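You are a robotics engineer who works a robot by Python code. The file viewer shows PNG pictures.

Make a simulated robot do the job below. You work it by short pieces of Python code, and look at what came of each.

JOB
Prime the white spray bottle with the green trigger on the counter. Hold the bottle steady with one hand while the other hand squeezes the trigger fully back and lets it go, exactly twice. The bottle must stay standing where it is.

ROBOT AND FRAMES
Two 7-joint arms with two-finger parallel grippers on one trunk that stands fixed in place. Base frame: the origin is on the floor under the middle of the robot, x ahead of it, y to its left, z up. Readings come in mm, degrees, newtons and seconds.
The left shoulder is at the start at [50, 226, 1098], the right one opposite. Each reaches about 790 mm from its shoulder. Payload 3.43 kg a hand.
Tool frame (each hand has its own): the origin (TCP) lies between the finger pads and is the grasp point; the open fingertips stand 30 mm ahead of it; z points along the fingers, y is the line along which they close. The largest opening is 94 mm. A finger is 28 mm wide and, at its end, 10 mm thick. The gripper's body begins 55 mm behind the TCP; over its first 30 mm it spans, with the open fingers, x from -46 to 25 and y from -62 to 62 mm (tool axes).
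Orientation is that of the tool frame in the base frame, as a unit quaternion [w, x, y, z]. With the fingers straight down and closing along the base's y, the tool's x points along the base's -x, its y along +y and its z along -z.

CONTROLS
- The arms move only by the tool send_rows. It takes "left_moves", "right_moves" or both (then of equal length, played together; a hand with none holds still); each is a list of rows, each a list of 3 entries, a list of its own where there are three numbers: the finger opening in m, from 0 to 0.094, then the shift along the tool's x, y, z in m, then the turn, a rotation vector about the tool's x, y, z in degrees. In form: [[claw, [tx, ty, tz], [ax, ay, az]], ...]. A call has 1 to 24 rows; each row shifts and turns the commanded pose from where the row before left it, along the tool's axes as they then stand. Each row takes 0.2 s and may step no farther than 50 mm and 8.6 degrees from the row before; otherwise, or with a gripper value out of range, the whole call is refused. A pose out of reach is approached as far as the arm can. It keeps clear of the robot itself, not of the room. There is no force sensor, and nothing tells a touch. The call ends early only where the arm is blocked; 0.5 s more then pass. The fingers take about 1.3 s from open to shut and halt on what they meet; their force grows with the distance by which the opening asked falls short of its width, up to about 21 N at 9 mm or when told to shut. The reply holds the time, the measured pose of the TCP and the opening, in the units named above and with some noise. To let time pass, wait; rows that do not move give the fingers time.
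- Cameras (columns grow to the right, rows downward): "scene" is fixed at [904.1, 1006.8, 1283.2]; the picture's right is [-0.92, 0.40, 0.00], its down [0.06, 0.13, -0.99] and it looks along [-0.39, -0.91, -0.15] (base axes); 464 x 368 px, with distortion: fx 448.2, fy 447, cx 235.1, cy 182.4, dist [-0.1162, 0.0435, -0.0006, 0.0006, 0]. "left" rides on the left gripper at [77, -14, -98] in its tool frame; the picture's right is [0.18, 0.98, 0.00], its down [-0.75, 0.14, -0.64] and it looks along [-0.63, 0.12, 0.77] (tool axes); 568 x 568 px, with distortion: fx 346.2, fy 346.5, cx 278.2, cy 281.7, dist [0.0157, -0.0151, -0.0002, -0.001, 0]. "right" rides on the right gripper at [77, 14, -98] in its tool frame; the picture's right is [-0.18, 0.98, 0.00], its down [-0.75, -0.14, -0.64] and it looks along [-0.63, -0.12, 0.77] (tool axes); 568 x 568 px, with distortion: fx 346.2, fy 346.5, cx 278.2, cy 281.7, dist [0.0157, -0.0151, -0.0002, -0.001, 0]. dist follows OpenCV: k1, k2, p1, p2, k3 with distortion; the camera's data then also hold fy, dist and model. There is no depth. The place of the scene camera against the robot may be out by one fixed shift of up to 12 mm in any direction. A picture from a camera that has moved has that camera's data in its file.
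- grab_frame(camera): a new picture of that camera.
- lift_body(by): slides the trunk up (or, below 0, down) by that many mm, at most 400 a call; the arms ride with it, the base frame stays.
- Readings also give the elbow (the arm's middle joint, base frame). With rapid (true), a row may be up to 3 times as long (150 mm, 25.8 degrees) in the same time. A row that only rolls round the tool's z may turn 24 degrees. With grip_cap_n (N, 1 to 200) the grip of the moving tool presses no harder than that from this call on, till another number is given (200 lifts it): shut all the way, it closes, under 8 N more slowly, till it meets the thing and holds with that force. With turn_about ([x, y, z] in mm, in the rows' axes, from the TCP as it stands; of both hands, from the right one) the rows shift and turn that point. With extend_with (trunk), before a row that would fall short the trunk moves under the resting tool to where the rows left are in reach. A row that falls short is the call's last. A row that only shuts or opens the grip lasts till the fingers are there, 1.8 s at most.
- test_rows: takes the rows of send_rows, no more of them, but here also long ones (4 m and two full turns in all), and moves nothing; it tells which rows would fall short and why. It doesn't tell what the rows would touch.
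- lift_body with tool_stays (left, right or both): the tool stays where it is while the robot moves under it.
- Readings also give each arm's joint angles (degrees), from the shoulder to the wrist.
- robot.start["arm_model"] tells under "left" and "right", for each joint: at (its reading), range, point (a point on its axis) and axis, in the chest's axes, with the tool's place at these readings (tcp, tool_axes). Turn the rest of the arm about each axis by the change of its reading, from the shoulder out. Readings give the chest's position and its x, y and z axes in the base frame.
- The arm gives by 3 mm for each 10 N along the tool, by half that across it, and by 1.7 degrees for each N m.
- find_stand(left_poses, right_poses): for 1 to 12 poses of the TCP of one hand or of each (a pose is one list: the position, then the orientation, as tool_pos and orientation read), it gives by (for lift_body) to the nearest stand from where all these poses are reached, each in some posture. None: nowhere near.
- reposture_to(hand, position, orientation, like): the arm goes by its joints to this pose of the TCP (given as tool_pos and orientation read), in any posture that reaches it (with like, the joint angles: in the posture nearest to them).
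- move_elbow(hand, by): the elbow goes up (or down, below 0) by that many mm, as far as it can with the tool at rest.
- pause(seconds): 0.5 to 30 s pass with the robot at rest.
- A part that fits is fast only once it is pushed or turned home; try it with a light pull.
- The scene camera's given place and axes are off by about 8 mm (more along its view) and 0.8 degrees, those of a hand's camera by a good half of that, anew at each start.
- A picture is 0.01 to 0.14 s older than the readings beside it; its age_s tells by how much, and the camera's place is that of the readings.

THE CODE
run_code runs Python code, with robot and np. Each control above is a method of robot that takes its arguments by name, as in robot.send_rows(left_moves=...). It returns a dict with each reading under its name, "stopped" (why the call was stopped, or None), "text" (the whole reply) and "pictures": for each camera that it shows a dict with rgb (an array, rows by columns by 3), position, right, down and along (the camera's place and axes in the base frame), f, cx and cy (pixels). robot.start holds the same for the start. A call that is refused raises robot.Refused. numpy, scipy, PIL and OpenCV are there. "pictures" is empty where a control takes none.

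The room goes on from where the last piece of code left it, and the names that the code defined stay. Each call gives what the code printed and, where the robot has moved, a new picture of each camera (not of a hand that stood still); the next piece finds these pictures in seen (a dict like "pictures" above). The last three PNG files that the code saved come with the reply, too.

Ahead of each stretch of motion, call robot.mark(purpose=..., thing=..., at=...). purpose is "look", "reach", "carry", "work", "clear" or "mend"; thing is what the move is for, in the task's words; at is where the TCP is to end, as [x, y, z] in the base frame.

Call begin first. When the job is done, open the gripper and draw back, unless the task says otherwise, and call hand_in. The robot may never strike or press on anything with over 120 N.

Request:
begin()

```text
The code runs in /workdir/runs/start0.
time: 0.0
left_tool_pos: [357.2, 202.4, 1223.1]
left_orientation: [0.0, -0.001, 1.0, 0.001]
left_gripper_width: 94.1
left_joint angles: [-18.6, 144.0, 52.9, 93.3, 142.8, -101.9, 44.0]
left_elbow: [141.6, 390.3, 1336.2]
right_tool_pos: [268.7, -91.7, 1206.7]
right_orientation: [0.0, 0.0, 1.0, 0.001]
right_gripper_width: 94.0
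right_joint angles: [123.9, 28.0, -65.8, 105.6, -46.0, 115.2, -85.3]
right_elbow: [273.8, -349.7, 1257.9]
trunk travel left (down, up): [-125.0, 142.0]
chest position: [0.8, 0.6, 1096.7]
chest axes: [[1.0, 0.0, 0.0], [0.0, 1.0, 0.0], [0.0, 0.0, 1.0]]
at 0 s; pictures: scene, right, left
```

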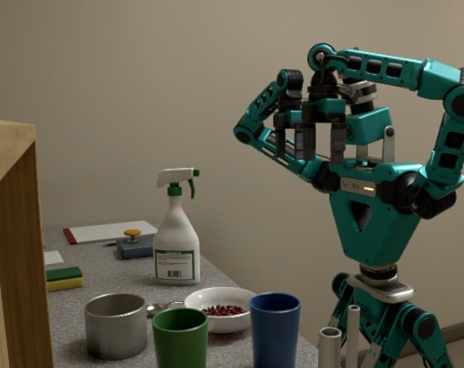

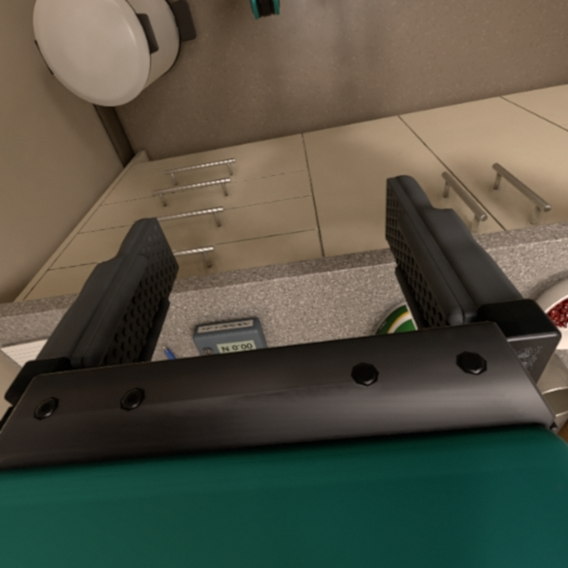

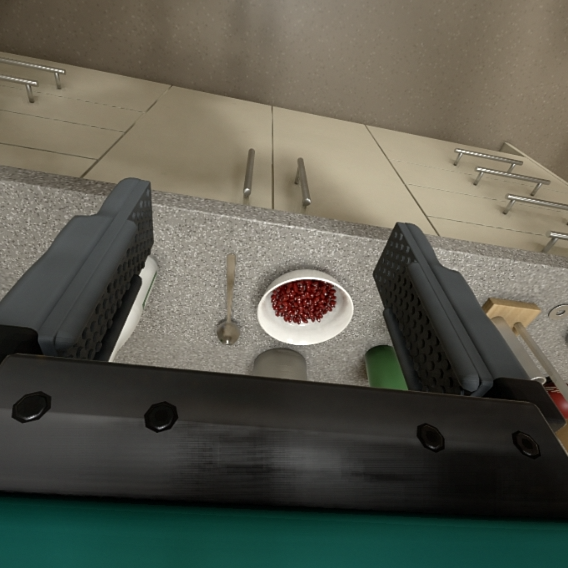

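```python
import numpy as np, cv2, json
from PIL import Image
S=robot.start
print(S.keys())
for k,v in S.items():
    if k!='pictures': print(k, v)
for c,p in S['pictures'].items():
    print(c,{k:v for k,v in p.items() if k!='rgb'})
im=S['pictures']['scene']['rgb']
Image.fromarray(im).resize((464*3,368*3),Image.LANCZOS).save('a.png')
Image.fromarray(im[150:300,120:240]).resize((120*8,150*8),Image.BICUBIC).save('b.png')
```

```text
dict_keys(['stopped', 'text', 'time', 'left_tool_pos', 'left_orientation', 'left_gripper_width', 'left_joint angles', 'left_elbow', 'right_tool_pos', 'right_orientation', 'right_gripper_width', 'right_joint angles', 'right_elbow', 'trunk travel left (down, up)', 'chest position', 'chest axes', 'pictures', 'arm_model'])
stopped None
text time: 0.0
left_tool_pos: [357.2, 202.4, 1223.1]
left_orientation: [0.0, -0.001, 1.0, 0.001]
left_gripper_width: 94.1
left_joint angles: [-18.6, 144.0, 52.9, 93.3, 142.8, -101.9, 44.0]
left_elbow: [141.6, 390.3, 1336.2]
right_tool_pos: [268.7, -91.7, 1206.7]
right_orientation: [0.0, 0.0, 1.0, 0.001]
right_gripper_width: 94.0
right_joint angles: [123.9, 28.0, -65.8, 105.6, -46.0, 115.2, -85.3]
right_elbow: [273.8, -349.7, 1257.9]
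trunk travel left (down, up): [-125.0, 142.0]
chest position: [0.8, 0.6, 1096.7]
chest axes: [[1.0, 0.0, 0.0], [0.0, 1.0, 0.0], [0.0, 0.0, 1.0]]
time 0.0
left_tool_pos [357.2, 202.4, 1223.1]
left_orientation [0.0, -0.001, 1.0, 0.001]
left_gripper_width 94.1
left_joint angles [-18.6, 144.0, 52.9, 93.3, 142.8, -101.9, 44.0]
left_elbow [141.6, 390.3, 1336.2]
right_tool_pos [268.7, -91.7, 1206.7]
right_orientation [0.0, 0.0, 1.0, 0.001]
right_gripper_width 94.0
right_joint angles [123.9, 28.0, -65.8, 105.6, -46.0, 115.2, -85.3]
right_elbow [273.8, -349.7, 1257.9]
trunk travel left (down, up) [-125.0, 142.0]
chest position [0.8, 0.6, 1096.7]
chest axes [[1.0, 0.0, 0.0], [0.0, 1.0, 0.0], [0.0, 0.0, 1.0]]
arm_model {'left': {'at': [-18.65, 144.0, 52.94, 93.3, 142.83, -101.9, 43.99], 'range': [[-66.0, 170.0], [-23.0, 147.0], [-147.0, 147.0], [2.0, 144.0], [-164.0, 164.0], [-115.0, 115.0], [-172.0, 172.0]], 'point': [[50.0, 161.2, 0.0], [50.0, 225.6, 0.0], [73.6, 279.2, 69.9], [143.0, 391.3, 237.9], [215.3, 338.4, 273.0], [356.3, 202.8, 314.4], [356.3, 202.8, 259.4]], 'axis': [[0.0, -1.0, 0.0], [0.9475, 0.0, -0.3198], [-0.2587, -0.5877, -0.7666], [0.6428, 0.4876, -0.5908], [-0.7049, 0.6784, -0.2071], [-0.6934, -0.7206, -0.0003], [-0.0008, 0.0004, 1.0]], 'slides': [False, False, False, False, False, False, False], 'tcp': [356.4, 202.7, 124.4], 'tool_axes': [[-1.0, -0.0016, -0.0008], [-0.0016, 1.0, -0.0004], [0.0008, -0.0004, -1.0]]}, 'right': {'at': [123.85, 27.99, -65.85, 105.56, -45.97, 115.16, -85.33], 'range': [[-66.0, 170.0], [-23.0, 147.0], [-147.0, 147.0], [2.0, 144.0], [-164.0, 164.0], [-115.0, 115.0], [-172.0, 172.0]], 'point': [[50.0, -161.2, 0.0], [50.0, -225.6, 0.0], [116.8, -268.4, 44.8], [275.3, -352.1, 161.0], [283.2, -271.9, 213.6], [268.5, -91.6, 298.6], [268.5, -91.6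, 243.6]], 'axis': [[0.0, -1.0, 0.0], [0.557, 0.0, -0.8305], [0.7333, -0.4693, 0.4919], [-0.6677, -0.3613, 0.6508], [-0.0737, 0.9021, 0.4252], [-0.9967, -0.0815, 0.0001], [-0.0001, 0.0, -1.0]], 'slides': [False, False, False, False, False, False, False], 'tcp': [268.5, -91.6, 108.6], 'tool_axes': [[-1.0, -0.0001, 0.0001], [-0.0001, 1.0, 0.0], [-0.0001, 0.0, -1.0]]}}
scene {'position': array([ 904.1, 1006.8, 1283.2]), 'right': array([-0.9179,  0.3969,  0.    ]), 'down': array([ 0.058 ,  0.1342, -0.9893]), 'along': array([-0.3926, -0.908 , -0.1462]), 'f': 448.2, 'cx': 235.1, 'cy': 182.4, 'fy': 447.0, 'dist': array([-0.1162,  0.0435, -0.0006,  0.0006,  0.    ]), 'model': 'radial', 'age_s': 0.041}
right {'position': array([ 190.7,  -77.5, 1304.8]), 'right': array([ 1.833e-01,  9.830e-01, -6.000e-04]), 'down': array([ 0.7539, -0.1402,  0.6418]), 'along': array([ 0.6309, -0.1182, -0.7668]), 'f': 346.2, 'cx': 278.2, 'cy': 281.7, 'fy': 346.5, 'dist': array([ 0.0157, -0.0151, -0.0002, -0.001 ,  0.    ]), 'model': 'radial', 'age_s': 0.035}
left {'position': array([ 278.9,  188.2, 1321.4]), 'right': array([-0.1846,  0.9828, -0.0014]), 'down': array([0.7526, 0.1423, 0.6429]), 'along': array([ 0.632 ,  0.1175, -0.766 ]), 'f': 346.2, 'cx': 278.2, 'cy': 281.7, 'fy': 346.5, 'dist': array([ 0.0157, -0.0151, -0.0002, -0.001 ,  0.    ]), 'model': 'radial', 'age_s': 0.037}
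at 0 s; pictures: a.png, b.png
```

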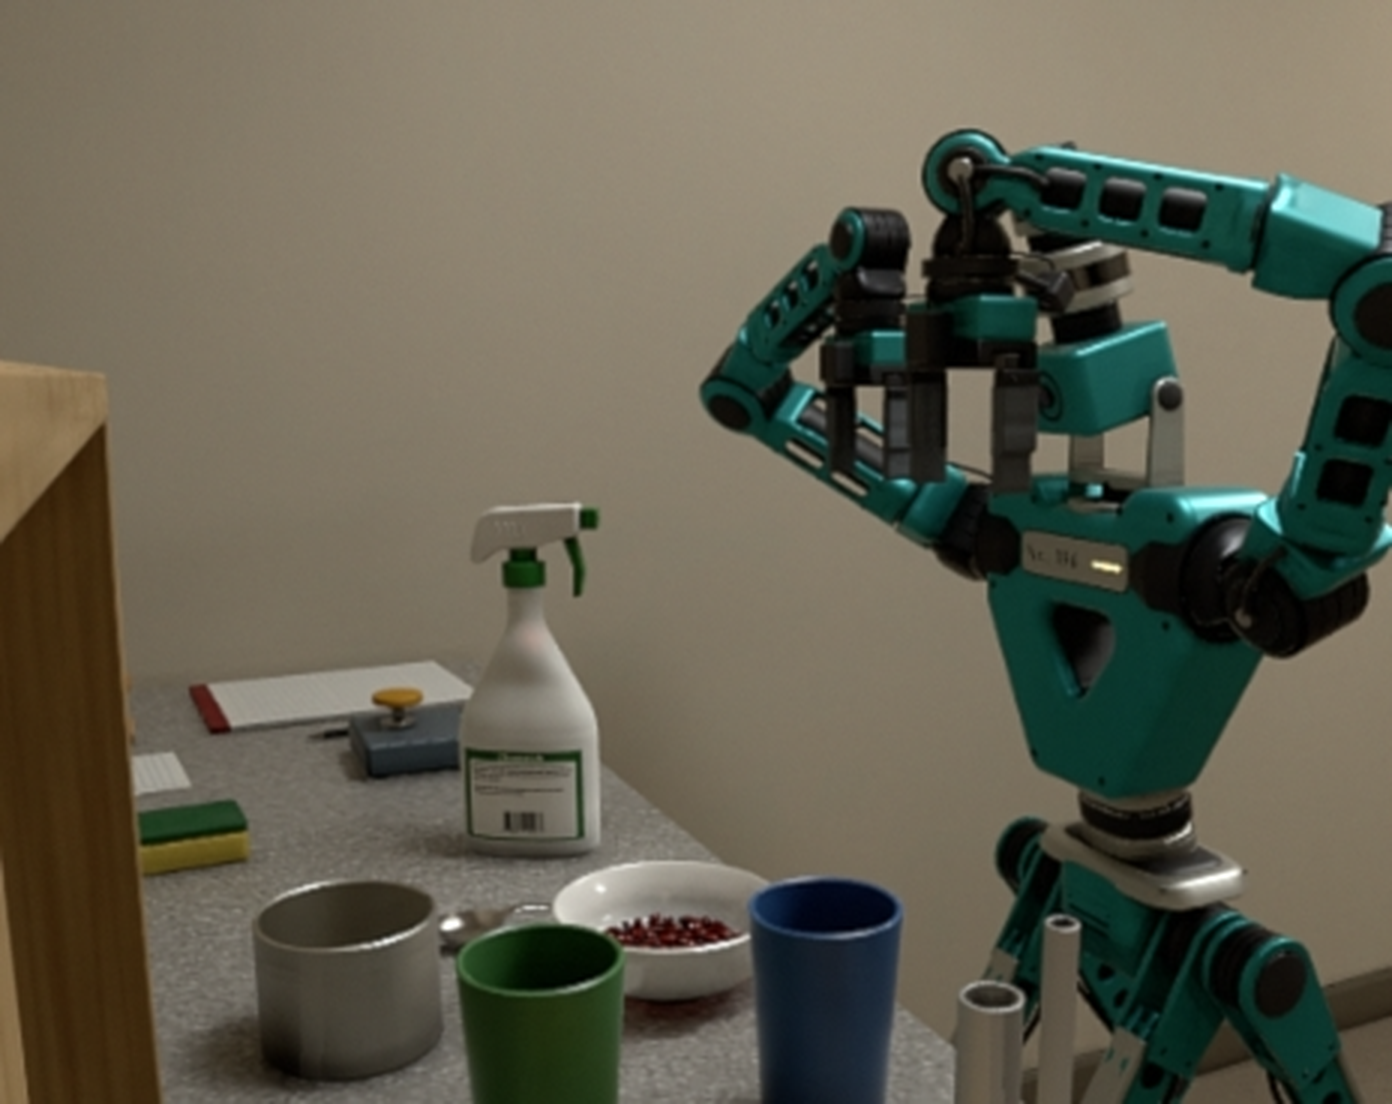

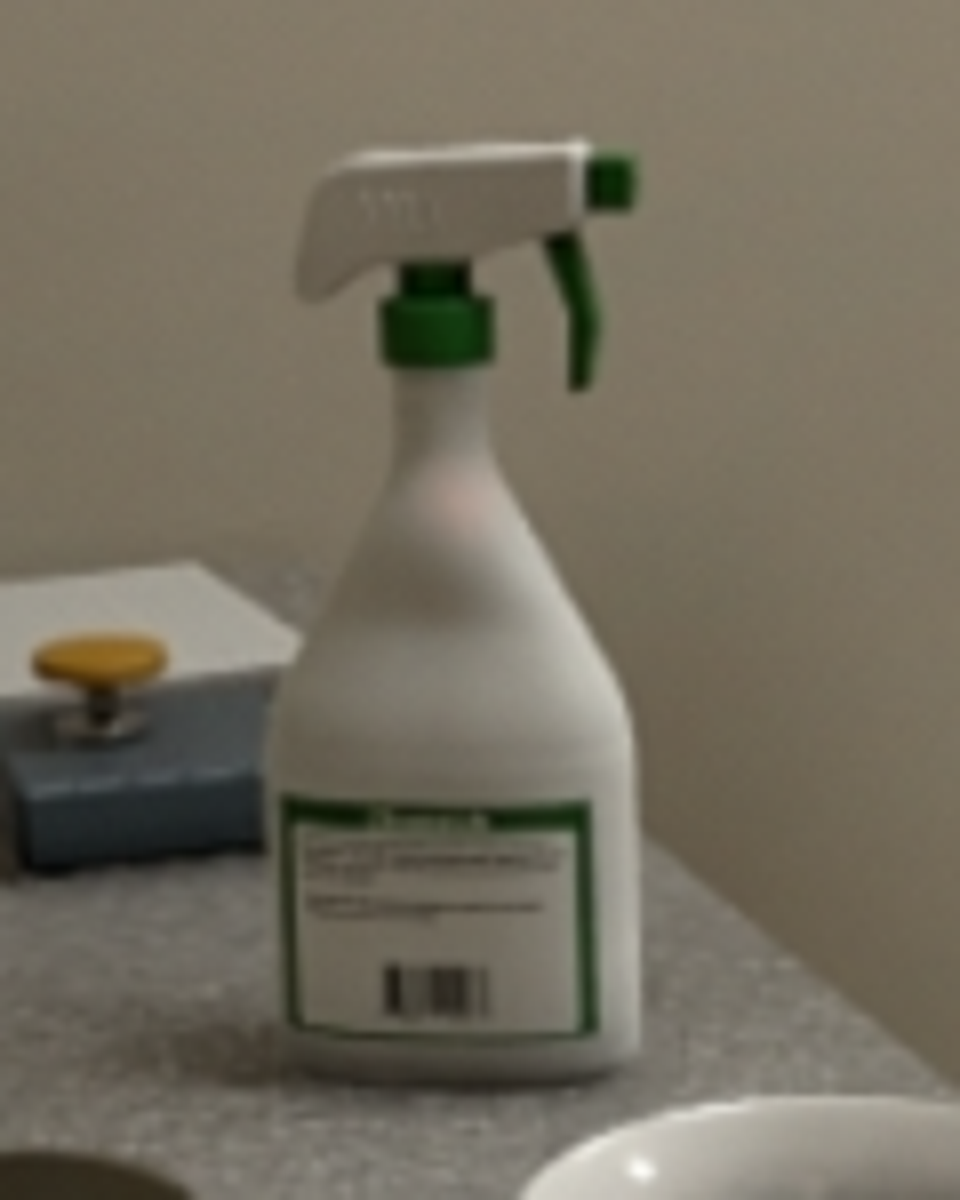

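```python
from scipy.spatial.transform import Rotation as Rot
def Kd(p):
    return np.array([[p['f'],0,p['cx']],[0,p.get('fy',p['f']),p['cy']],[0,0,1.]]), np.array(p['dist'],float)
def Rc(p): return np.array([p['right'],p['down'],p['along']],float)
def ray(p,u,v):
    K,d=Kd(p); x=cv2.undistortPoints(np.array([[[u,v]]],float),K,d)[0,0]
    r=Rc(p).T@np.array([x[0],x[1],1.]); return np.array(p['position'],float), r/np.linalg.norm(r)
def proj(p,X):
    K,d=Kd(p); X=np.atleast_2d(np.array(X,float)); Y=(X-p['position'])@Rc(p).T
    return cv2.projectPoints(Y.reshape(-1,1,3),np.zeros(3),np.zeros(3),K,d)[0].reshape(-1,2)
def tri(*obs):
    A=np.zeros((3,3));b=np.zeros(3);rs=[]
    for p,u,v in obs:
        o,r=ray(p,u,v);M=np.eye(3)-np.outer(r,r);A+=M;b+=M@o;rs.append((o,M))
    X=np.linalg.solve(A,b);return X,[round(float(np.linalg.norm(M@(X-o))),1) for o,M in rs]
def hit(p,u,v,ax,val):
    o,r=ray(p,u,v);return o+r*(val-o[ax])/r[ax]
def crop(p,x0,y0,x1,y1,s,name,grid=10,gain=1.0):
    im=p['rgb'][y0:y1,x0:x1].astype(float)
    im=np.clip(255*(im/255)**(1/gain),0,255).astype(np.uint8)
    im=cv2.resize(im,None,fx=s,fy=s,interpolation=cv2.INTER_CUBIC)
    if grid:
        for x in range((x0//grid+1)*grid,x1,grid):
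            X=int((x-x0+.5)*s);cv2.line(im,(X,0),(X,8),(255,255,0),1);cv2.putText(im,str(x),(X-12,20),0,0.38,(255,255,0),1)
        for y in range((y0//grid+1)*grid,y1,grid):
            Y=int((y-y0+.5)*s);cv2.line(im,(0,Y),(8,Y),(255,255,0),1);cv2.putText(im,str(y),(10,Y+4),0,0.38,(255,255,0),1)
    Image.fromarray(im).save(name)
P0=S['pictures']
crop(P0['left'],90,220,420,400,4,'a.png',20)
crop(P0['right'],150,250,568,400,3,'b.png',20)
crop(P0['scene'],70,270,310,368,5,'c.png',10,1.3)
```

```text
at 0 s; pictures: a.png, b.png, c.png
```

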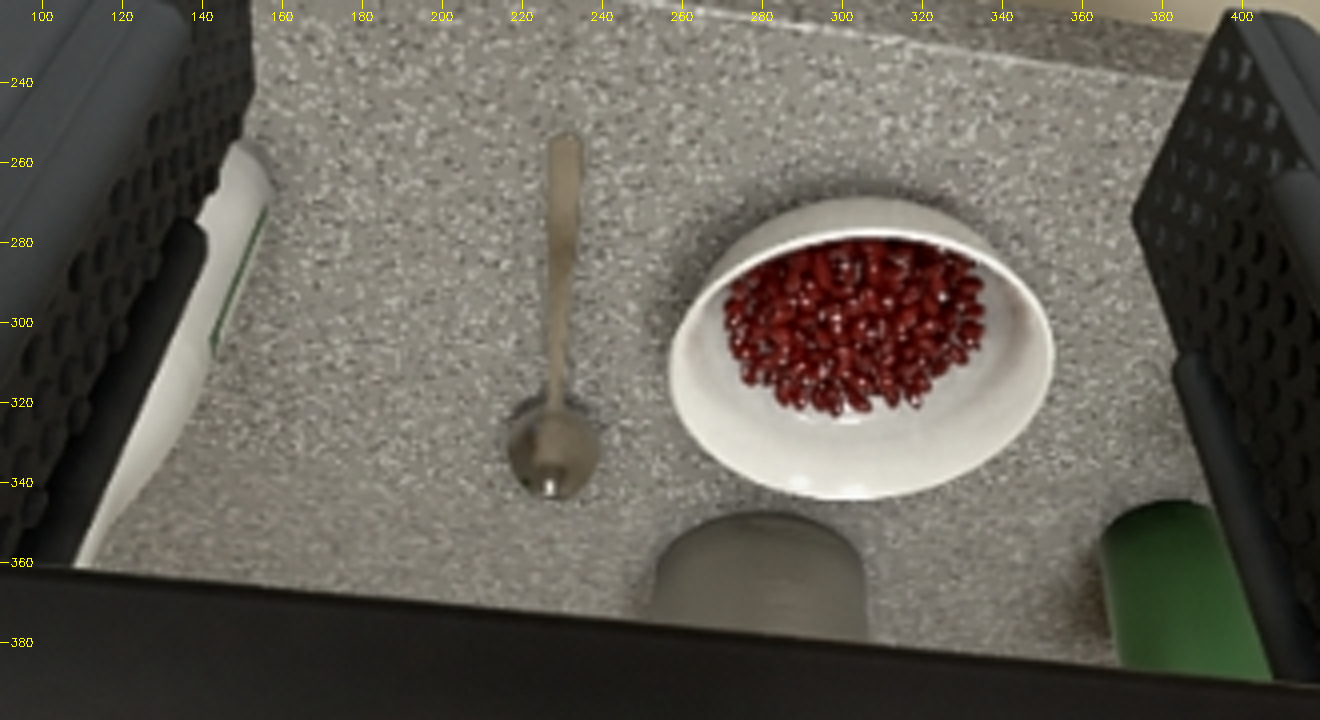

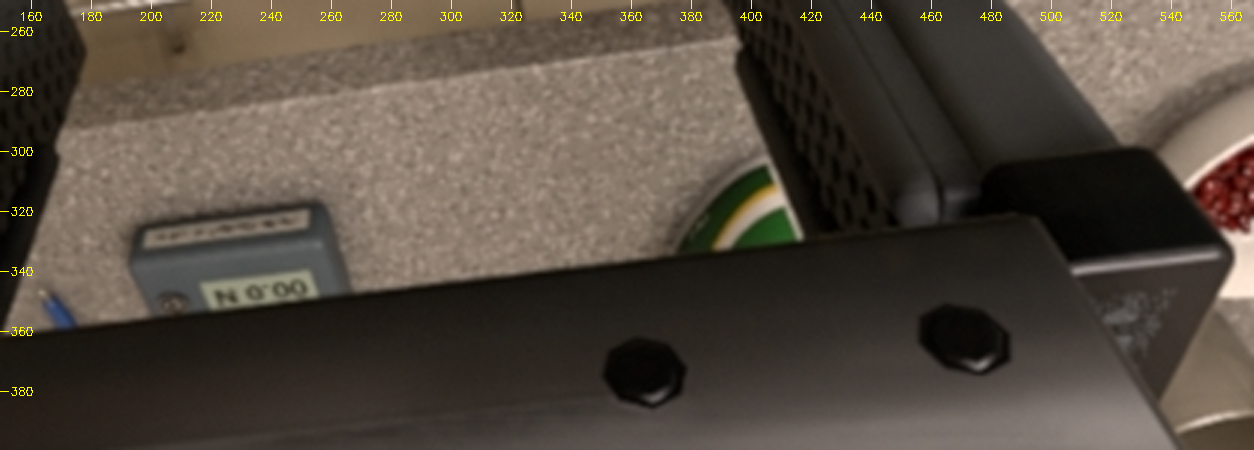

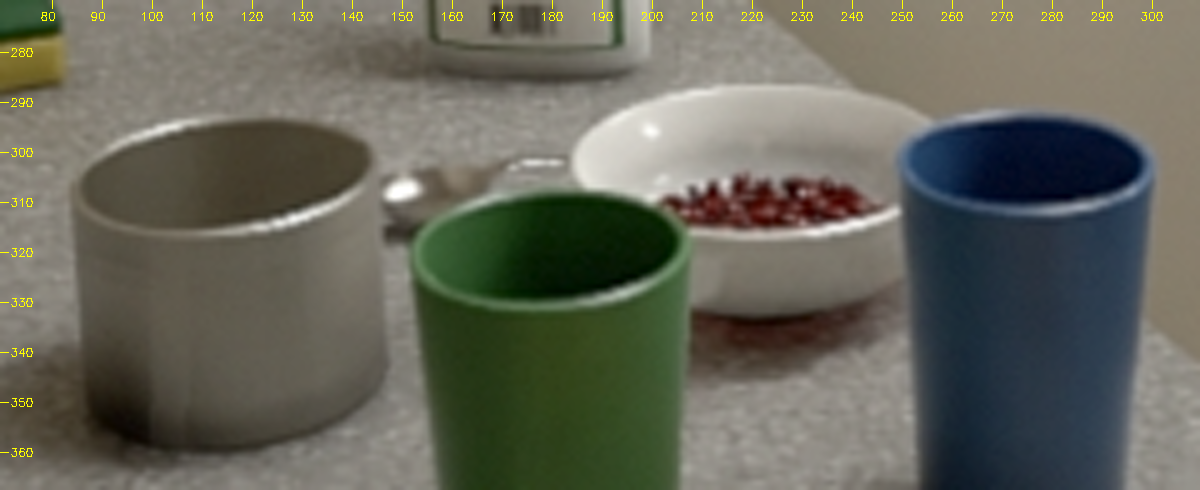

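```python
sc,L,R=P0['scene'],P0['left'],P0['right']
print('spoon',tri((L,228,332),(sc,156,310)))
print('bowl rim c',tri((L,305,310),(sc,223,301)))
print('spoon tip',tri((L,227,344),(sc,146,309)))
for z in (840,860,880,900,920):
    print(z,'bottle base',hit(sc,177,281,2,z).round(), 'L edge', hit(L,155,263,2,z).round(),'R',hit(R,402,303,2,z).round(), 'counter edge L',hit(L,300,228,2,z).round(),'R',hit(R,300,274,2,z).round(),'S',hit(sc,230,281,2,z).round(),hit(sc,310,345,2,z).round())
```

```text
spoon (array([727.37358273, 190.22235871, 916.49362921]), [10.2, 10.2])
bowl rim c (array([623.60859865, 295.02624737, 954.64473954]), [3.7, 3.7])
spoon tip (array([747.96296693, 191.91833064, 924.01740523]), [11.5, 11.5])
840 bottle base [ 590. -119.  840.] L edge [674.  44. 840.] R [665.  66. 840.] counter edge L [559. 276. 840.] R [ 563. -109.  840.] S [457. -63. 840.] [448. 324. 840.]
860 bottle base [604. -68. 860.] L edge [658.  50. 860.] R [645.  60. 860.] counter edge L [547. 272. 860.] R [ 547. -108.  860.] S [477. -15. 860.] [469. 354. 860.]
880 bottle base [618. -17. 880.] L edge [641.  56. 880.] R [624.  54. 880.] counter edge L [536. 268. 880.] R [ 531. -106.  880.] S [497.  34. 880.] [490. 385. 880.]
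900 bottle base [632.  34. 900.] L edge [625.  62. 900.] R [604.  47. 900.] counter edge L [524. 265. 900.] R [ 515. -105.  900.] S [517.  82. 900.] [510. 416. 900.]
920 bottle base [647.  84. 920.] L edge [609.  68. 920.] R [584.  41. 920.] counter edge L [512. 261. 920.] R [ 499. -104.  920.] S [537. 130. 920.] [531. 447. 920.]
at 0 s; pictures: none, as the robot has not moved
```

```python
def avg(cam,n=6):
    ps=[robot.grab_frame(camera=cam)['pictures'][cam] for _ in range(n)]
    p=dict(ps[-1]); p['rgb']=np.mean([q['rgb'].astype(float) for q in ps],0).round().astype(np.uint8); return p
sc=avg('scene',10);L=avg('left',4);R=avg('right',4)
crop(sc,145,160,210,215,16,'a.png',5,1.3)
crop(sc,145,225,210,292,14,'b.png',5,1.3)
crop(R,365,290,430,345,14,'c.png',5,1.3)
```

```text
at 0 s; pictures: a.png, b.png, c.png
```

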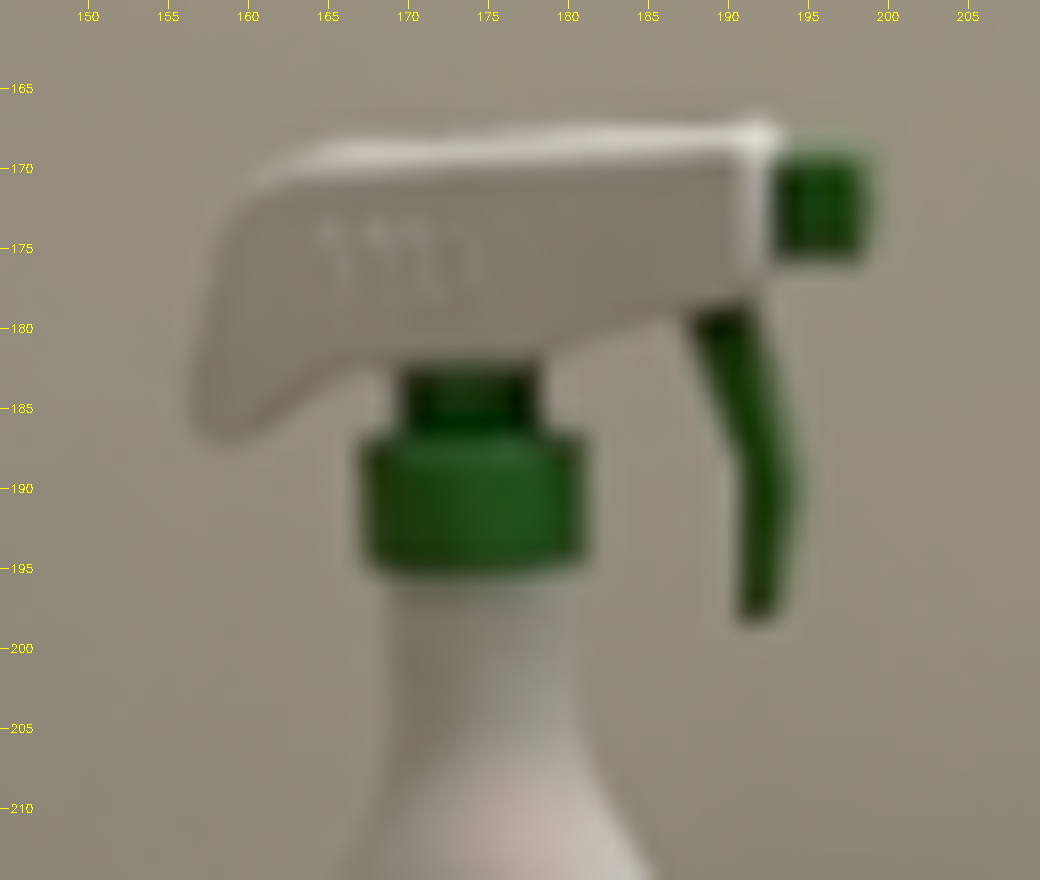

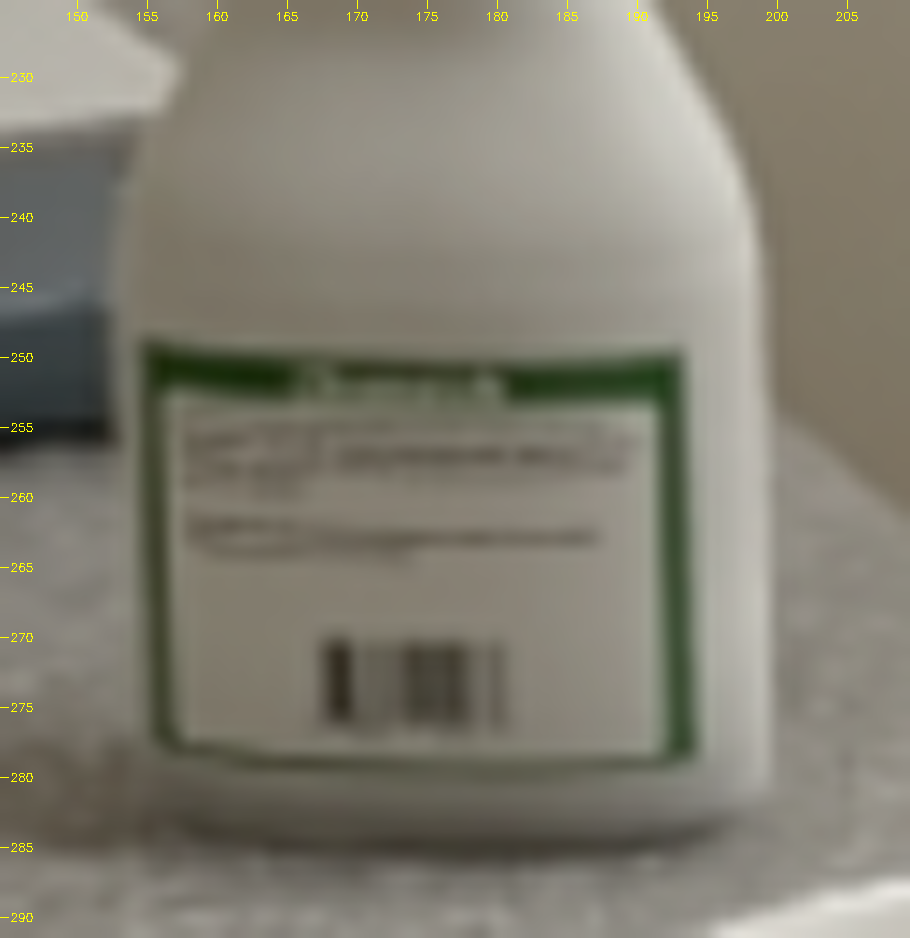

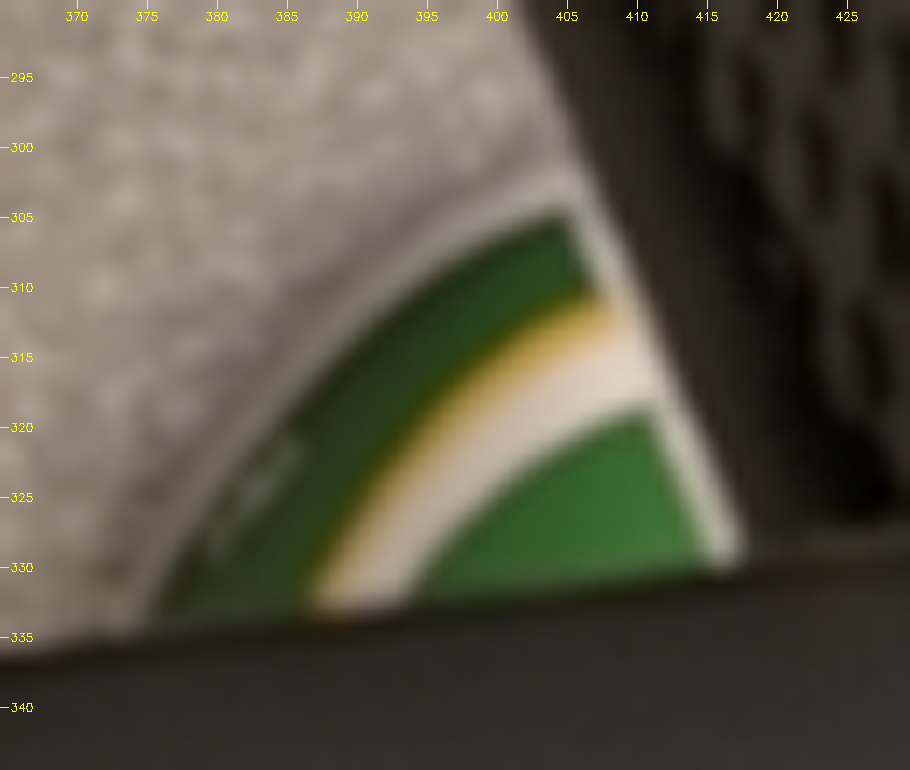

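```python
for z in (900,905,910):
    print(z,[hit(R,u,v,2,z+10).round()[:2].tolist() for u,v in [(405,304.5),(395,309.5),(385,319.5),(375,333.5)]])
    print('  S',[hit(sc,u,v,2,z+10).round()[:2].tolist() for u,v in [(155.5,278),(165,279.3),(180,280),(194,278.8)]])
print('label corner near-left lower',tri((L,155.5,271),(sc,194,278.8)))
print('label corner near-left upper',tri((L,143,309),(sc,193.3,249.6)))
crop(L,100,245,175,365,9,'a.png',5,1.2)
def onplane(p,u,v,P,n):
    o,r=ray(p,u,v);return o+r*np.dot(P-o,n)/np.dot(r,n)
C=np.array([638,45,905.]); ang=np.radians(155)
nz=np.array([np.cos(ang),np.sin(ang),0]); sd=np.array([-nz[1],nz[0],0])
for name,u,v in [('collar c top',174,186.7),('collar back',167,191),('collar front',181.2,191),('collar bot',174,195),('head tail',158,187.5),('head back',156.3,184),('top',180,168),('noz',199,172.5),('trig top',189.5,179),('knee',194.4,190),('tip f',193.2,198),('tip b',190.6,198.5),('neck b',168.6,202),('neck f',180.3,202),('body b',153,250),('body f',199.3,250),('shoulder',198.5,240)]:
    X=onplane(sc,u,v,C,sd);print(name,X.round(),round((X-C)@nz,1))
```

```text
900 [[598.0, 49.0], [606.0, 34.0], [627.0, 19.0], [658.0, 2.0]]
  S [[681.0, 21.0], [662.0, 38.0], [631.0, 55.0], [599.0, 60.0]]
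905 [[593.0, 47.0], [601.0, 33.0], [621.0, 17.0], [652.0, 1.0]]
  S [[684.0, 34.0], [665.0, 51.0], [635.0, 68.0], [603.0, 73.0]]
910 [[588.0, 46.0], [596.0, 31.0], [616.0, 16.0], [646.0, 0.0]]
  S [[687.0, 48.0], [669.0, 64.0], [639.0, 81.0], [607.0, 86.0]]
label corner near-left lower (array([610.33839186,  75.18842437, 923.21784001]), [8.9, 8.9])
label corner near-left upper (array([612.5275016 ,  79.55425328, 995.87312085]), [10.4, 10.4])
collar c top [ 637.   45. 1127.] 0.7
collar back [ 652.   39. 1117.] -15.3
collar front [ 623.   52. 1118.] 16.8
collar bot [ 638.   45. 1108.] 0.3
head tail [ 670.   30. 1125.] -35.6
head back [ 674.   28. 1133.] -39.2
top [ 624.   51. 1170.] 15.0
noz [ 586.   69. 1160.] 57.3
trig top [ 605.   60. 1145.] 35.9
knee [ 596.   65. 1120.] 46.5
tip f [ 599.   63. 1102.] 43.6
tip b [ 604.   61. 1101.] 37.7
neck b [ 649.   40. 1092.] -12.3
neck f [ 625.   51. 1093.] 14.3
body b [685.  23. 979.] -51.4
body f [588.  69. 981.] 55.7
shoulder [ 589.   68. 1004.] 54.2
at 0 s; pictures: a.png
```

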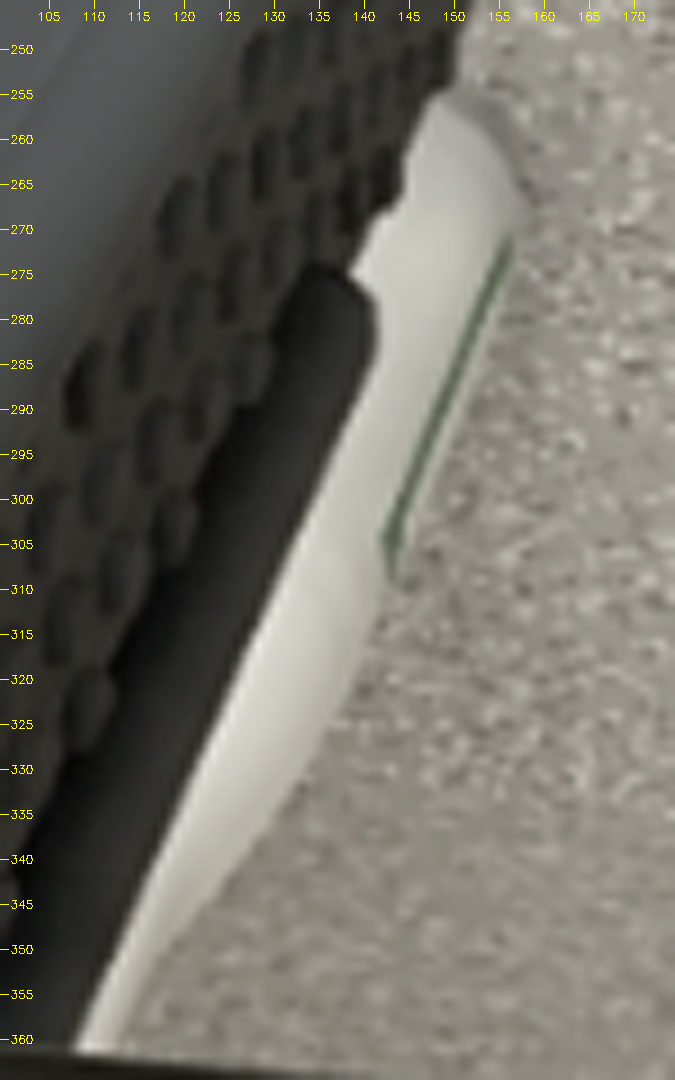

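```python
def q2R(q): return Rot.from_quat([q[1],q[2],q[3],q[0]]).as_matrix()
def R2q(Rm):
    q=Rot.from_matrix(Rm).as_quat();return [q[3],q[0],q[1],q[2]]
AM=S['arm_model']; chest=np.array(S['chest position'])
def fk(h,q,ch=None):
    m=AM[h];Rm=np.eye(3);t=np.zeros(3);pts=[]
    for i in range(7):
        a=np.array(m['axis'][i]);a/=np.linalg.norm(a);p=np.array(m['point'][i])
        pts.append(Rm@p+t)
        Ri=Rot.from_rotvec(a*np.radians(q[i]-m['at'][i])).as_matrix()
        t=Rm@(p-Ri@p)+t;Rm=Rm@Ri
    c=chest if ch is None else ch
    return Rm@np.array(m['tcp'])+t+c, Rm@np.array(m['tool_axes']).T, np.array(pts)+c
def toolR(az,tilt,up):
    a=np.radians(az);t=np.radians(tilt)
    z=np.array([np.cos(a)*np.cos(t),np.sin(a)*np.cos(t),-np.sin(t)])
    x=np.array([np.cos(a)*np.sin(t),np.sin(a)*np.sin(t),np.cos(t)])*(1 if up else -1)
    return np.array([x,np.cross(z,x),z]).T
from scipy.optimize import least_squares
def ik(h,p,Rm,q0,w=0.02):
    rg=np.array(AM[h]['range'])
    def f(q):
        P,Q,_=fk(h,q);return np.r_[P-p,200*Rot.from_matrix(Q.T@Rm).as_rotvec(),w*(q-q0)]
    r=least_squares(f,np.clip(q0,rg[:,0]+.1,rg[:,1]-.1),bounds=(rg[:,0],rg[:,1]))
    return r.x,np.linalg.norm(r.fun[:6])
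def row(p0,R0,p1,R1,w):
    return [w,(R0.T@(np.array(p1)-p0)/1000).tolist(),np.degrees(Rot.from_matrix(R0.T@R1).as_rotvec()).tolist()]
pL=np.array(S['left_tool_pos']);RL=q2R(S['left_orientation']);pR=np.array(S['right_tool_pos']);RR=q2R(S['right_orientation'])
for up,tilt in ((True,5),(False,28)):
    Rt=toolR(-29,tilt,up);g=np.array([628,50,975.]);pre=g-110*Rt[:,2]
    print('LEFT',up,np.degrees(Rot.from_matrix(RL.T@Rt).magnitude()))
    print(robot.test_rows(left_moves=[row(pL,RL,pre,Rt,.094),row(pre,Rt,g,Rt,.094)])['text'])
    for q0 in ([20,20,0,80,0,0,0],[20,20,0,80,150,0,0],S['left_joint angles']):
        q,e=ik('left',g,Rt,np.array(q0,float));print(q.round(),round(e,1),fk('left',q)[2][3].round())
for up in (True,False):
    Rt=toolR(61,0,up);g=np.array([625,52,1105.]);pre=g-110*Rt[:,2]
    print('RIGHT',up,np.degrees(Rot.from_matrix(RR.T@Rt).magnitude()))
    print(robot.test_rows(right_moves=[row(pR,RR,pre,Rt,.094),row(pre,Rt,g,Rt,.094)])['text'])
    for q0 in ([20,20,0,80,0,0,0],S['right_joint angles']):
        q,e=ik('right',g,Rt,np.array(q0,float));print(q.round(),round(e,1),fk('right',q)[2][3].round())
```

```text
LEFT True 158.71749129706402
left hand would fall short: row 2 (row 2: joint 1, 2 at its end (1 is at the shoulder); short by 77.0 mm and 0.0 degrees; another posture of the arm reaches the last pose; with extend_with the robot looks for a place from which the rows are in reach)
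[ 67.  35. -79.  95.  -9. -30. -98.] 0.0 [ 293.  383. 1000.]
[ 78.  35. -93.  95. 164.  32.  99.] 0.2 [ 304.  385. 1041.]
[-66. 147.  45. 103. 155.  33. 141.] 50.7 [ 296.  380. 1191.]
LEFT False 67.9010561826288
left hand would fall short: row 2 (row 2: joint 1, 2 at its end (1 is at the shoulder); short by 44.0 mm and 0.0 degrees; another posture of the arm reaches the last pose; with extend_with the robot looks for a place from which the rows are in reach)
[ 43.   3. -21.  93.  23. -69.  -0.] 0.0 [271. 237. 887.]
[ 52.  18. -40.  93.  32. -60.  17.] 0.0 [290. 310. 928.]
[-66. 147.  54.  99.  31. -21.  88.] 37.6 [ 296.  378. 1193.]
RIGHT True 137.86188662703327
every row is in reach
[ 73.  20. -60.  76. -77.  22. -33.] 0.0 [ 332. -312. 1019.]
[ 86.  24. -82.  76. -34.  11. -60.] 0.0 [ 335. -331. 1080.]
RIGHT False 104.8755897586933
every row is in reach
[ 54.  -4. -16.  76.  66. -53. -38.] 0.0 [ 307. -197.  935.]
[ 102.   23. -108.   76. -124.  -14. -133.] 0.0 [ 333. -326. 1150.]
at 0 s; pictures: scene
```

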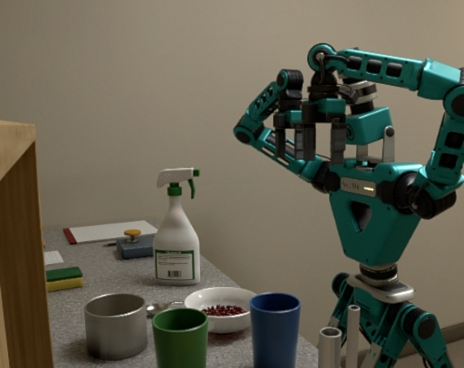

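```python
qL0=np.array(S['left_joint angles'])
def sim(h,q0,q1,n=21):
    out=[]
    for s in np.linspace(0,1,n):
        P,Q,pts=fk(h,q0+(q1-q0)*s);out.append((P,Q,pts))
    return out
def dev(out):
    a,b=out[0][0],out[-1][0];d=(b-a)/np.linalg.norm(b-a)
    return max(np.linalg.norm((o[0]-a)-d*((o[0]-a)@d)) for o in out)
rng=np.random.default_rng(0)
res=[]
for up,tilt in ((True,10),(False,28)):
    Rt=toolR(-29,tilt,up);g=np.array([628,50,975.]);pre=g-150*Rt[:,2]
    for k in range(80):
        rg=np.array(AM['left']['range']);q0=rng.uniform(rg[:,0],rg[:,1])
        q,e=ik('left',pre,Rt,q0,0.002)
        if e<1:
            o=sim('left',qL0,q);res.append((dev(o),up,q,max(x[0][0] for x in o),min(x[0][2] for x in o),o[-1][2][3],np.abs(q-qL0).max()))
res.sort(key=lambda r:r[0])
for r in res[:60]: print(round(r[0]),r[1],r[2].round(),'maxx',round(r[3]),'minz',round(r[4]),'elb',r[5].round(),round(r[6]))
```

```text
63 True [-47. 147.  23. 129. 154.  53. 148.] maxx 503 minz 1001 elb [ 254.  385. 1259.] 155
72 False [-63. 128.  67. 123.  45. -40.  70.] maxx 527 minz 1045 elb [ 234.  455. 1179.] 98
73 False [-63. 128.  66. 123.  45. -40.  71.] maxx 528 minz 1045 elb [ 233.  455. 1182.] 98
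101 False [-45. 136.  45. 123.  37. -30.  90.] maxx 542 minz 1045 elb [ 223.  428. 1246.] 106
104 False [-44. 137.  44. 123.  35. -29.  92.] maxx 544 minz 1045 elb [ 222.  424. 1253.] 107
124 False [-36. 144.  33. 123.  23. -24. 112.] maxx 555 minz 1045 elb [ 214.  394. 1292.] 120
131 False [-34. 147.  30. 123.  18. -23. 119.] maxx 559 minz 1045 elb [ 212.  383. 1302.] 125
162 True [-64. 129.  46. 129. -17. -45. -60.] maxx 566 minz 1001 elb [ 239.  453. 1174.] 160
173 True [-56. 135.  36. 129. -21. -47. -49.] maxx 568 minz 1001 elb [ 245.  434. 1207.] 164
173 True [-56. 135.  36. 129. -21. -47. -49.] maxx 568 minz 1001 elb [ 245.  433. 1207.] 164
174 True [-56. 135.  35. 129. -21. -47. -49.] maxx 568 minz 1001 elb [ 245.  432. 1209.] 164
181 True [-50. 143.  27. 129. -24. -51. -37.] maxx 570 minz 1001 elb [ 251.  402. 1244.] 167
182 True [-48. 146.  24. 129. -25. -52. -34.] maxx 570 minz 1001 elb [ 253.  390. 1254.] 168
183 True [-47. 147.  23. 129. -26. -53. -32.] maxx 570 minz 1001 elb [ 254.  385. 1259.] 168
188 True [ 114.   52. -132.  129.  164.   44.  118.] maxx 518 minz 1001 elb [ 237.  457. 1165.] 185
188 True [ 114.   52. -132.  129.  164.   44.  118.] maxx 518 minz 1001 elb [ 237.  457. 1165.] 185
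188 True [ 114.   52. -132.  129.  164.   44.  118.] maxx 518 minz 1001 elb [ 237.  457. 1165.] 185
188 True [ 114.   52. -132.  129.  164.   44.  118.] maxx 518 minz 1001 elb [ 237.  457. 1165.] 185
188 True [ 114.   52. -132.  129.  164.   44.  118.] maxx 518 minz 1001 elb [ 237.  457. 1165.] 185
188 True [ 114.   52. -132.  129.  164.   44.  118.] maxx 518 minz 1001 elb [ 237.  457. 1165.] 185
188 True [ 114.   52. -132.  129.  164.   44.  118.] maxx 518 minz 1001 elb [ 237.  457. 1165.] 185
193 True [ 124.   45. -145.  129.  159.   47.  131.] maxx 517 minz 1001 elb [ 245.  432. 1209.] 197
221 False [ -66.  127.   70.  123. -134.   41. -112.] maxx 582 minz 1045 elb [ 235.  457. 1171.] 277
236 False [ -43.  138.   42.  123. -146.   28.  -85.] maxx 577 minz 1045 elb [ 220.  420. 1259.] 289
242 False [ -36.  144.   33.  123. -157.   24.  -69.] maxx 574 minz 1045 elb [ 214.  395. 1291.] 299
244 False [ -34.  147.   30.  123. -162.   23.  -61.] maxx 572 minz 1045 elb [ 212.  383. 1302.] 305
244 False [ -34.  147.   30.  123. -162.   23.  -61.] maxx 572 minz 1045 elb [ 212.  383. 1302.] 305
244 False [ -34.  147.   30.  123. -162.   23.  -61.] maxx 572 minz 1045 elb [ 212.  383. 1302.] 305
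292 False [ 61.  45. -47. 123.  46. -68.  38.] maxx 518 minz 1001 elb [253. 431. 998.] 100
292 False [ 56.  42. -42. 123.  44. -71.  34.] maxx 518 minz 996 elb [254. 420. 979.] 102
293 True [ 15.   8.  -7. 129.  28. -64. 172.] maxx 500 minz 909 elb [149. 264. 811.] 136
293 True [ 15.   8.  -7. 129.  28. -64. 172.] maxx 500 minz 909 elb [149. 264. 811.] 136
293 True [ 15.   8.  -7. 129.  28. -64. 172.] maxx 500 minz 909 elb [149. 264. 811.] 136
293 True [ 15.   7.  -7. 129.  28. -64. 172.] maxx 500 minz 908 elb [149. 261. 811.] 137
293 False [ 54.  40. -38. 123.  44. -73.  32.] maxx 517 minz 992 elb [255. 410. 966.] 104
293 False [ 53.  39. -38. 123.  44. -74.  32.] maxx 517 minz 992 elb [255. 410. 965.] 105
294 False [ 50.  35. -33. 123.  42. -77.  27.] maxx 517 minz 985 elb [256. 392. 944.] 109
296 False [ 76.  52. -65. 123.  48. -59.  47.] maxx 522 minz 1013 elb [ 248.  454. 1055.] 118
296 False [ 47.  32. -29. 123.  40. -80.  24.] maxx 516 minz 980 elb [256. 377. 930.] 112
297 True [  24.   36.  -26.  129.   24.  -50. -156.] maxx 509 minz 937 elb [170. 397. 874.] 200
300 False [ 85.  54. -76. 123.  48. -54.  52.] maxx 523 minz 1018 elb [ 246.  460. 1083.] 129
300 True [ 15. -19.   7. 129.  25. -76. 146.] maxx 499 minz 896 elb [146. 129. 824.] 163
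301 False [ 43.  24. -22. 123.  37. -86.  17.] maxx 516 minz 970 elb [256. 342. 903.] 120
302 True [ 16. -23.   9. 129.  24. -78. 142.] maxx 499 minz 896 elb [146. 110. 832.] 167
302 True [ 16. -23.   9. 129.  24. -78. 142.] maxx 499 minz 896 elb [146. 110. 832.] 167
302 True [ 16. -23.   9. 129.  24. -78. 142.] maxx 499 minz 896 elb [146. 110. 832.] 167
302 True [ 16. -23.   9. 129.  24. -78. 142.] maxx 499 minz 896 elb [146. 110. 832.] 167
302 True [ 16. -23.   9. 129.  24. -78. 142.] maxx 499 minz 896 elb [146. 110. 832.] 167
302 True [ 16. -23.   9. 129.  24. -78. 142.] maxx 499 minz 896 elb [146. 110. 832.] 167
302 True [ 16. -23.   9. 129.  24. -78. 142.] maxx 499 minz 896 elb [146. 110. 832.] 167
302 False [ 42.  23. -21. 123.  36. -86.  16.] maxx 516 minz 968 elb [256. 336. 900.] 121
302 False [ 42.  22. -20. 123.  36. -87.  15.] maxx 516 minz 967 elb [255. 332. 898.] 122
303 True [  28.   42.  -32.  129.   21.  -47. -147.] maxx 513 minz 945 elb [177. 421. 900.] 191
307 False [102.  55. -96. 123.  47. -47.  61.] maxx 526 minz 1025 elb [ 240.  462. 1135.] 149
314 False [ 120.   51. -117.  123.   44.  -38.   73.] maxx 532 minz 1029 elb [ 232.  452. 1191.] 170
315 False [ 124.   50. -122.  123.   43.  -36.   77.] maxx 534 minz 1030 elb [ 230.  447. 1205.] 175
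318 False [ 129.   47. -128.  123.   40.  -33.   82.] maxx 537 minz 1030 elb [ 226.  439. 1225.] 181
321 True [  42.   53.  -49.  129.   13.  -43. -127.] maxx 520 minz 962 elb [191. 458. 959.] 171
322 False [  47.   32.  -29.  123. -140.   80. -156.] maxx 512 minz 1043 elb [256. 378. 930.] 282
322 False [  49.   35.  -32.  123. -138.   78. -153.] maxx 512 minz 1043 elb [256. 390. 942.] 281
at 0 s; pictures: none, as the robot has not moved
```

```python
np.set_printoptions(suppress=True,linewidth=170)
for tilt in (8,15):
  Rt=toolR(-29,tilt,True);g=np.array([628,50,975.])
  for back in (160,100,0):
    pre=g-back*Rt[:,2]
    for q0 in ([124,45,-145,129,159,47,131],[100,40,-120,110,155,40,110],[140,35,-147,110,150,40,140]):
        q,e=ik('left',pre,Rt,np.array(q0,float),0.01);o=sim('left',qL0,q)
        print(tilt,back,q.round(),round(e,1),fk('left',q)[2][3].round(),'dev',round(dev(o)))
Rt=toolR(-29,10,True);pre=g-150*Rt[:,2]+[0,0,15]
q,e=ik('left',pre,Rt,np.array([118,48,-138,129,160,45,124.]),0.01);print(q,e,pre)
for P,Q,pts in sim('left',qL0,q,13): print(P.round(),'z',Q[:,2].round(2),'x',Q[:,0].round(2),'elb',pts[3].round(),'wr',pts[5].round())
```

```text
8 160 [ 122.   47. -145.  131.  155.   50.  131.] 0.0 [ 242.  441. 1198.] dev 196
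8 160 [ 104.   58. -123.  131.  162.   44.  111.] 0.0 [ 224.  474. 1129.] dev 185
8 160 [ 124.   45. -147.  131.  154.   51.  134.] 0.0 [ 244.  435. 1206.] dev 197
8 100 [ 117.   38. -140.  119.  157.   48.  135.] 0.0 [ 279.  402. 1194.] dev 218
8 100 [ 101.   47. -120.  119.  163.   42.  115.] 0.0 [ 267.  438. 1128.] dev 212
8 100 [ 122.   32. -147.  119.  155.   51.  144.] 0.0 [ 283.  379. 1221.] dev 219
8 0 [ 108.   24. -134.   95.  158.   40.  141.] 0.0 [ 324.  337. 1172.] dev 273
8 0 [  95.   32. -115.   95.  163.   35.  118.] 0.0 [ 318.  372. 1113.] dev 272
8 0 [ 112.   20. -141.   95.  157.   42.  149.] 0.0 [ 325.  317. 1193.] dev 271
15 160 [ 131.   45. -147.  131.  164.   41.  130.] 7.5 [ 229.  435. 1229.] dev 182
15 160 [ 131.   45. -147.  131.  164.   41.  130.] 7.5 [ 229.  435. 1229.] dev 182
15 160 [ 131.   45. -147.  131.  164.   41.  130.] 7.5 [ 229.  435. 1229.] dev 182
15 100 [ 127.   32. -147.  119.  164.   41.  141.] 2.4 [ 271.  377. 1244.] dev 203
15 100 [ 127.   32. -147.  119.  164.   41.  141.] 2.4 [ 271.  377. 1244.] dev 203
15 100 [ 127.   32. -147.  119.  164.   41.  141.] 2.4 [ 271.  377. 1244.] dev 203
15 0 [ 117.   17. -144.   95.  164.   35.  149.] 0.0 [ 319.  305. 1217.] dev 256
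15 0 [ 117.   17. -144.   95.  164.   35.  149.] 0.0 [ 319.  305. 1217.] dev 256
15 0 [ 117.   17. -144.   95.  164.   35.  149.] 0.0 [ 319.  305. 1217.] dev 256
[ 123.16295476   48.59467639 -139.28231853  130.07538443  164.           44.47538091  124.38318712] 0.0008758964881187036 [ 498.80015972  121.61664091 1016.04722665]
[ 357.  204. 1221.] z [ 0.  0. -1.] x [-1. -0. -0.] elb [ 144.  392. 1335.] wr [ 357.  204. 1411.]
[ 372.  256. 1221.] z [ 0.17 -0.19 -0.97] x [-0.94 -0.33 -0.1 ] elb [  93.  428. 1320.] wr [ 341.  292. 1405.]
[ 385.  305. 1215.] z [ 0.34 -0.36 -0.87] x [-0.8  -0.6  -0.06] elb [  52.  461. 1291.] wr [ 320.  374. 1379.]
[ 400.  343. 1200.] z [ 0.51 -0.5  -0.7 ] x [-0.63 -0.77  0.09] elb [  25.  488. 1250.] wr [ 303.  438. 1333.]
[ 418.  363. 1178.] z [ 0.63 -0.59 -0.51] x [-0.49 -0.81  0.32] elb [  15.  509. 1204.] wr [ 299.  475. 1274.]
[ 442.  362. 1153.] z [ 0.7  -0.64 -0.32] x [-0.4  -0.72  0.57] elb [  21.  523. 1158.] wr [ 308.  482. 1213.]
[ 469.  337. 1130.] z [ 0.74 -0.65 -0.16] x [-0.33 -0.55  0.77] elb [  44.  530. 1120.] wr [ 328.  461. 1159.]
[ 493.  293. 1111.] z [ 0.75 -0.66 -0.05] x [-0.25 -0.35  0.9 ] elb [  79.  529. 1095.] wr [ 350.  418. 1119.]
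[ 509.  236. 1095.] z [ 0.75 -0.66  0.  ] x [-0.16 -0.18  0.97] elb [ 120.  523. 1085.] wr [ 366.  361. 1094.]
[ 514.  178. 1078.] z [ 0.75 -0.66  0.  ] x [-0.06 -0.06  1.  ] elb [ 161.  510. 1092.] wr [ 371.  303. 1078.]
[ 510.  132. 1057.] z [ 0.77 -0.64 -0.05] x [ 0.05 -0.02  1.  ] elb [ 198.  492. 1115.] wr [ 364.  254. 1067.]
[ 503.  111. 1034.] z [ 0.8  -0.59 -0.12] x [ 0.12 -0.03  0.99] elb [ 224.  471. 1153.] wr [ 351.  222. 1057.]
[ 499.  122. 1016.] z [ 0.86 -0.48 -0.17] x [ 0.15 -0.08  0.98] elb [ 235.  446. 1199.] wr [ 335.  212. 1049.]
at 0 s; pictures: none, as the robot has not moved
```

```python
Rt=toolR(-28,0,True);pre=np.array([638,45,1070.])-175*Rt[:,2]
q,e=ik('left',pre,Rt,np.array([118,50,-135,129,155,45,120.]),0.01);print(q.round(),e,pre)
o=sim('left',qL0,q,13);print(dev(o))
for P,Q,pts in o: print(P.round(),'z',Q[:,2].round(2),'elb',pts[3].round(), 'd noz',round(np.linalg.norm(P+30*Q[:,2]-[586,69,1160])))
```

```text
[ 123.   55. -133.  135.  160.   49.  122.] 0.0004987110262128163 [ 483.48417125  127.15752349 1070.        ]
178.30299657068727
[ 357.  204. 1221.] z [ 0.  0. -1.] elb [ 144.  392. 1335.] d noz 267
[ 372.  252. 1222.] z [ 0.17 -0.18 -0.97] elb [  94.  426. 1322.] d noz 276
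[ 385.  297. 1218.] z [ 0.36 -0.34 -0.87] elb [  52.  457. 1295.] d noz 291
[ 398.  334. 1207.] z [ 0.52 -0.47 -0.71] elb [  23.  483. 1258.] d noz 305
[ 415.  355. 1190.] z [ 0.65 -0.56 -0.52] elb [   9.  504. 1214.] d noz 310
[ 436.  358. 1171.] z [ 0.73 -0.6  -0.32] elb [  12.  519. 1170.] d noz 300
[ 459.  340. 1154.] z [ 0.77 -0.62 -0.14] elb [  30.  528. 1132.] d noz 274
[ 481.  305. 1140.] z [ 0.79 -0.61 -0.01] elb [  60.  530. 1105.] d noz 233
[ 497.  256. 1128.] z [ 0.79 -0.6   0.07] elb [  97.  527. 1092.] d noz 184
[ 503.  204. 1117.] z [ 0.8 -0.6  0.1] elb [ 136.  519. 1094.] d noz 137
[ 500.  158. 1104.] z [ 0.81 -0.58  0.08] elb [ 171.  505. 1112.] d noz 109
[ 492.  130. 1086.] z [ 0.84 -0.55  0.04] elb [ 199.  488. 1143.] d noz 110
[ 483.  127. 1070.] z [ 0.88 -0.47  0.  ] elb [ 214.  468. 1185.] d noz 126
at 0 s; pictures: none, as the robot has not moved
```

```python
robot.mark(purpose="reach",thing="spray bottle (body, to hold it steady)",at=[629,50,970])
r=robot.reposture_to(hand='left',position=pre.tolist(),orientation=R2q(Rt),like=[116,58,-126,135,160,46,114])
print(r['text']); last=r
```

```text
time: 5.5
left_tool_pos: [482.9, 127.7, 1069.4]
left_orientation: [0.17, 0.688, -0.172, 0.685]
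left_gripper_width: 94.1
left_joint angles: [110.3, 59.8, -120.3, 134.6, 163.1, 46.5, 111.9]
left_elbow: [210.3, 480.5, 1153.2]
right_tool_pos: [269.0, -91.7, 1206.4]
right_orientation: [0.0, 0.0, 1.0, 0.001]
right_gripper_width: 94.0
right_joint angles: [123.2, 28.3, -66.0, 106.7, -46.4, 114.5, -85.1]
right_elbow: [277.0, -354.0, 1261.5]
trunk travel left (down, up): [-125.0, 142.0]
chest position: [0.3, -0.6, 1103.4]
chest axes: [[1.0, 0.0, -0.0002], [0.0, 1.0, -0.0001], [0.0002, 0.0001, 1.0]]
at 6 s; pictures: scene, left
```

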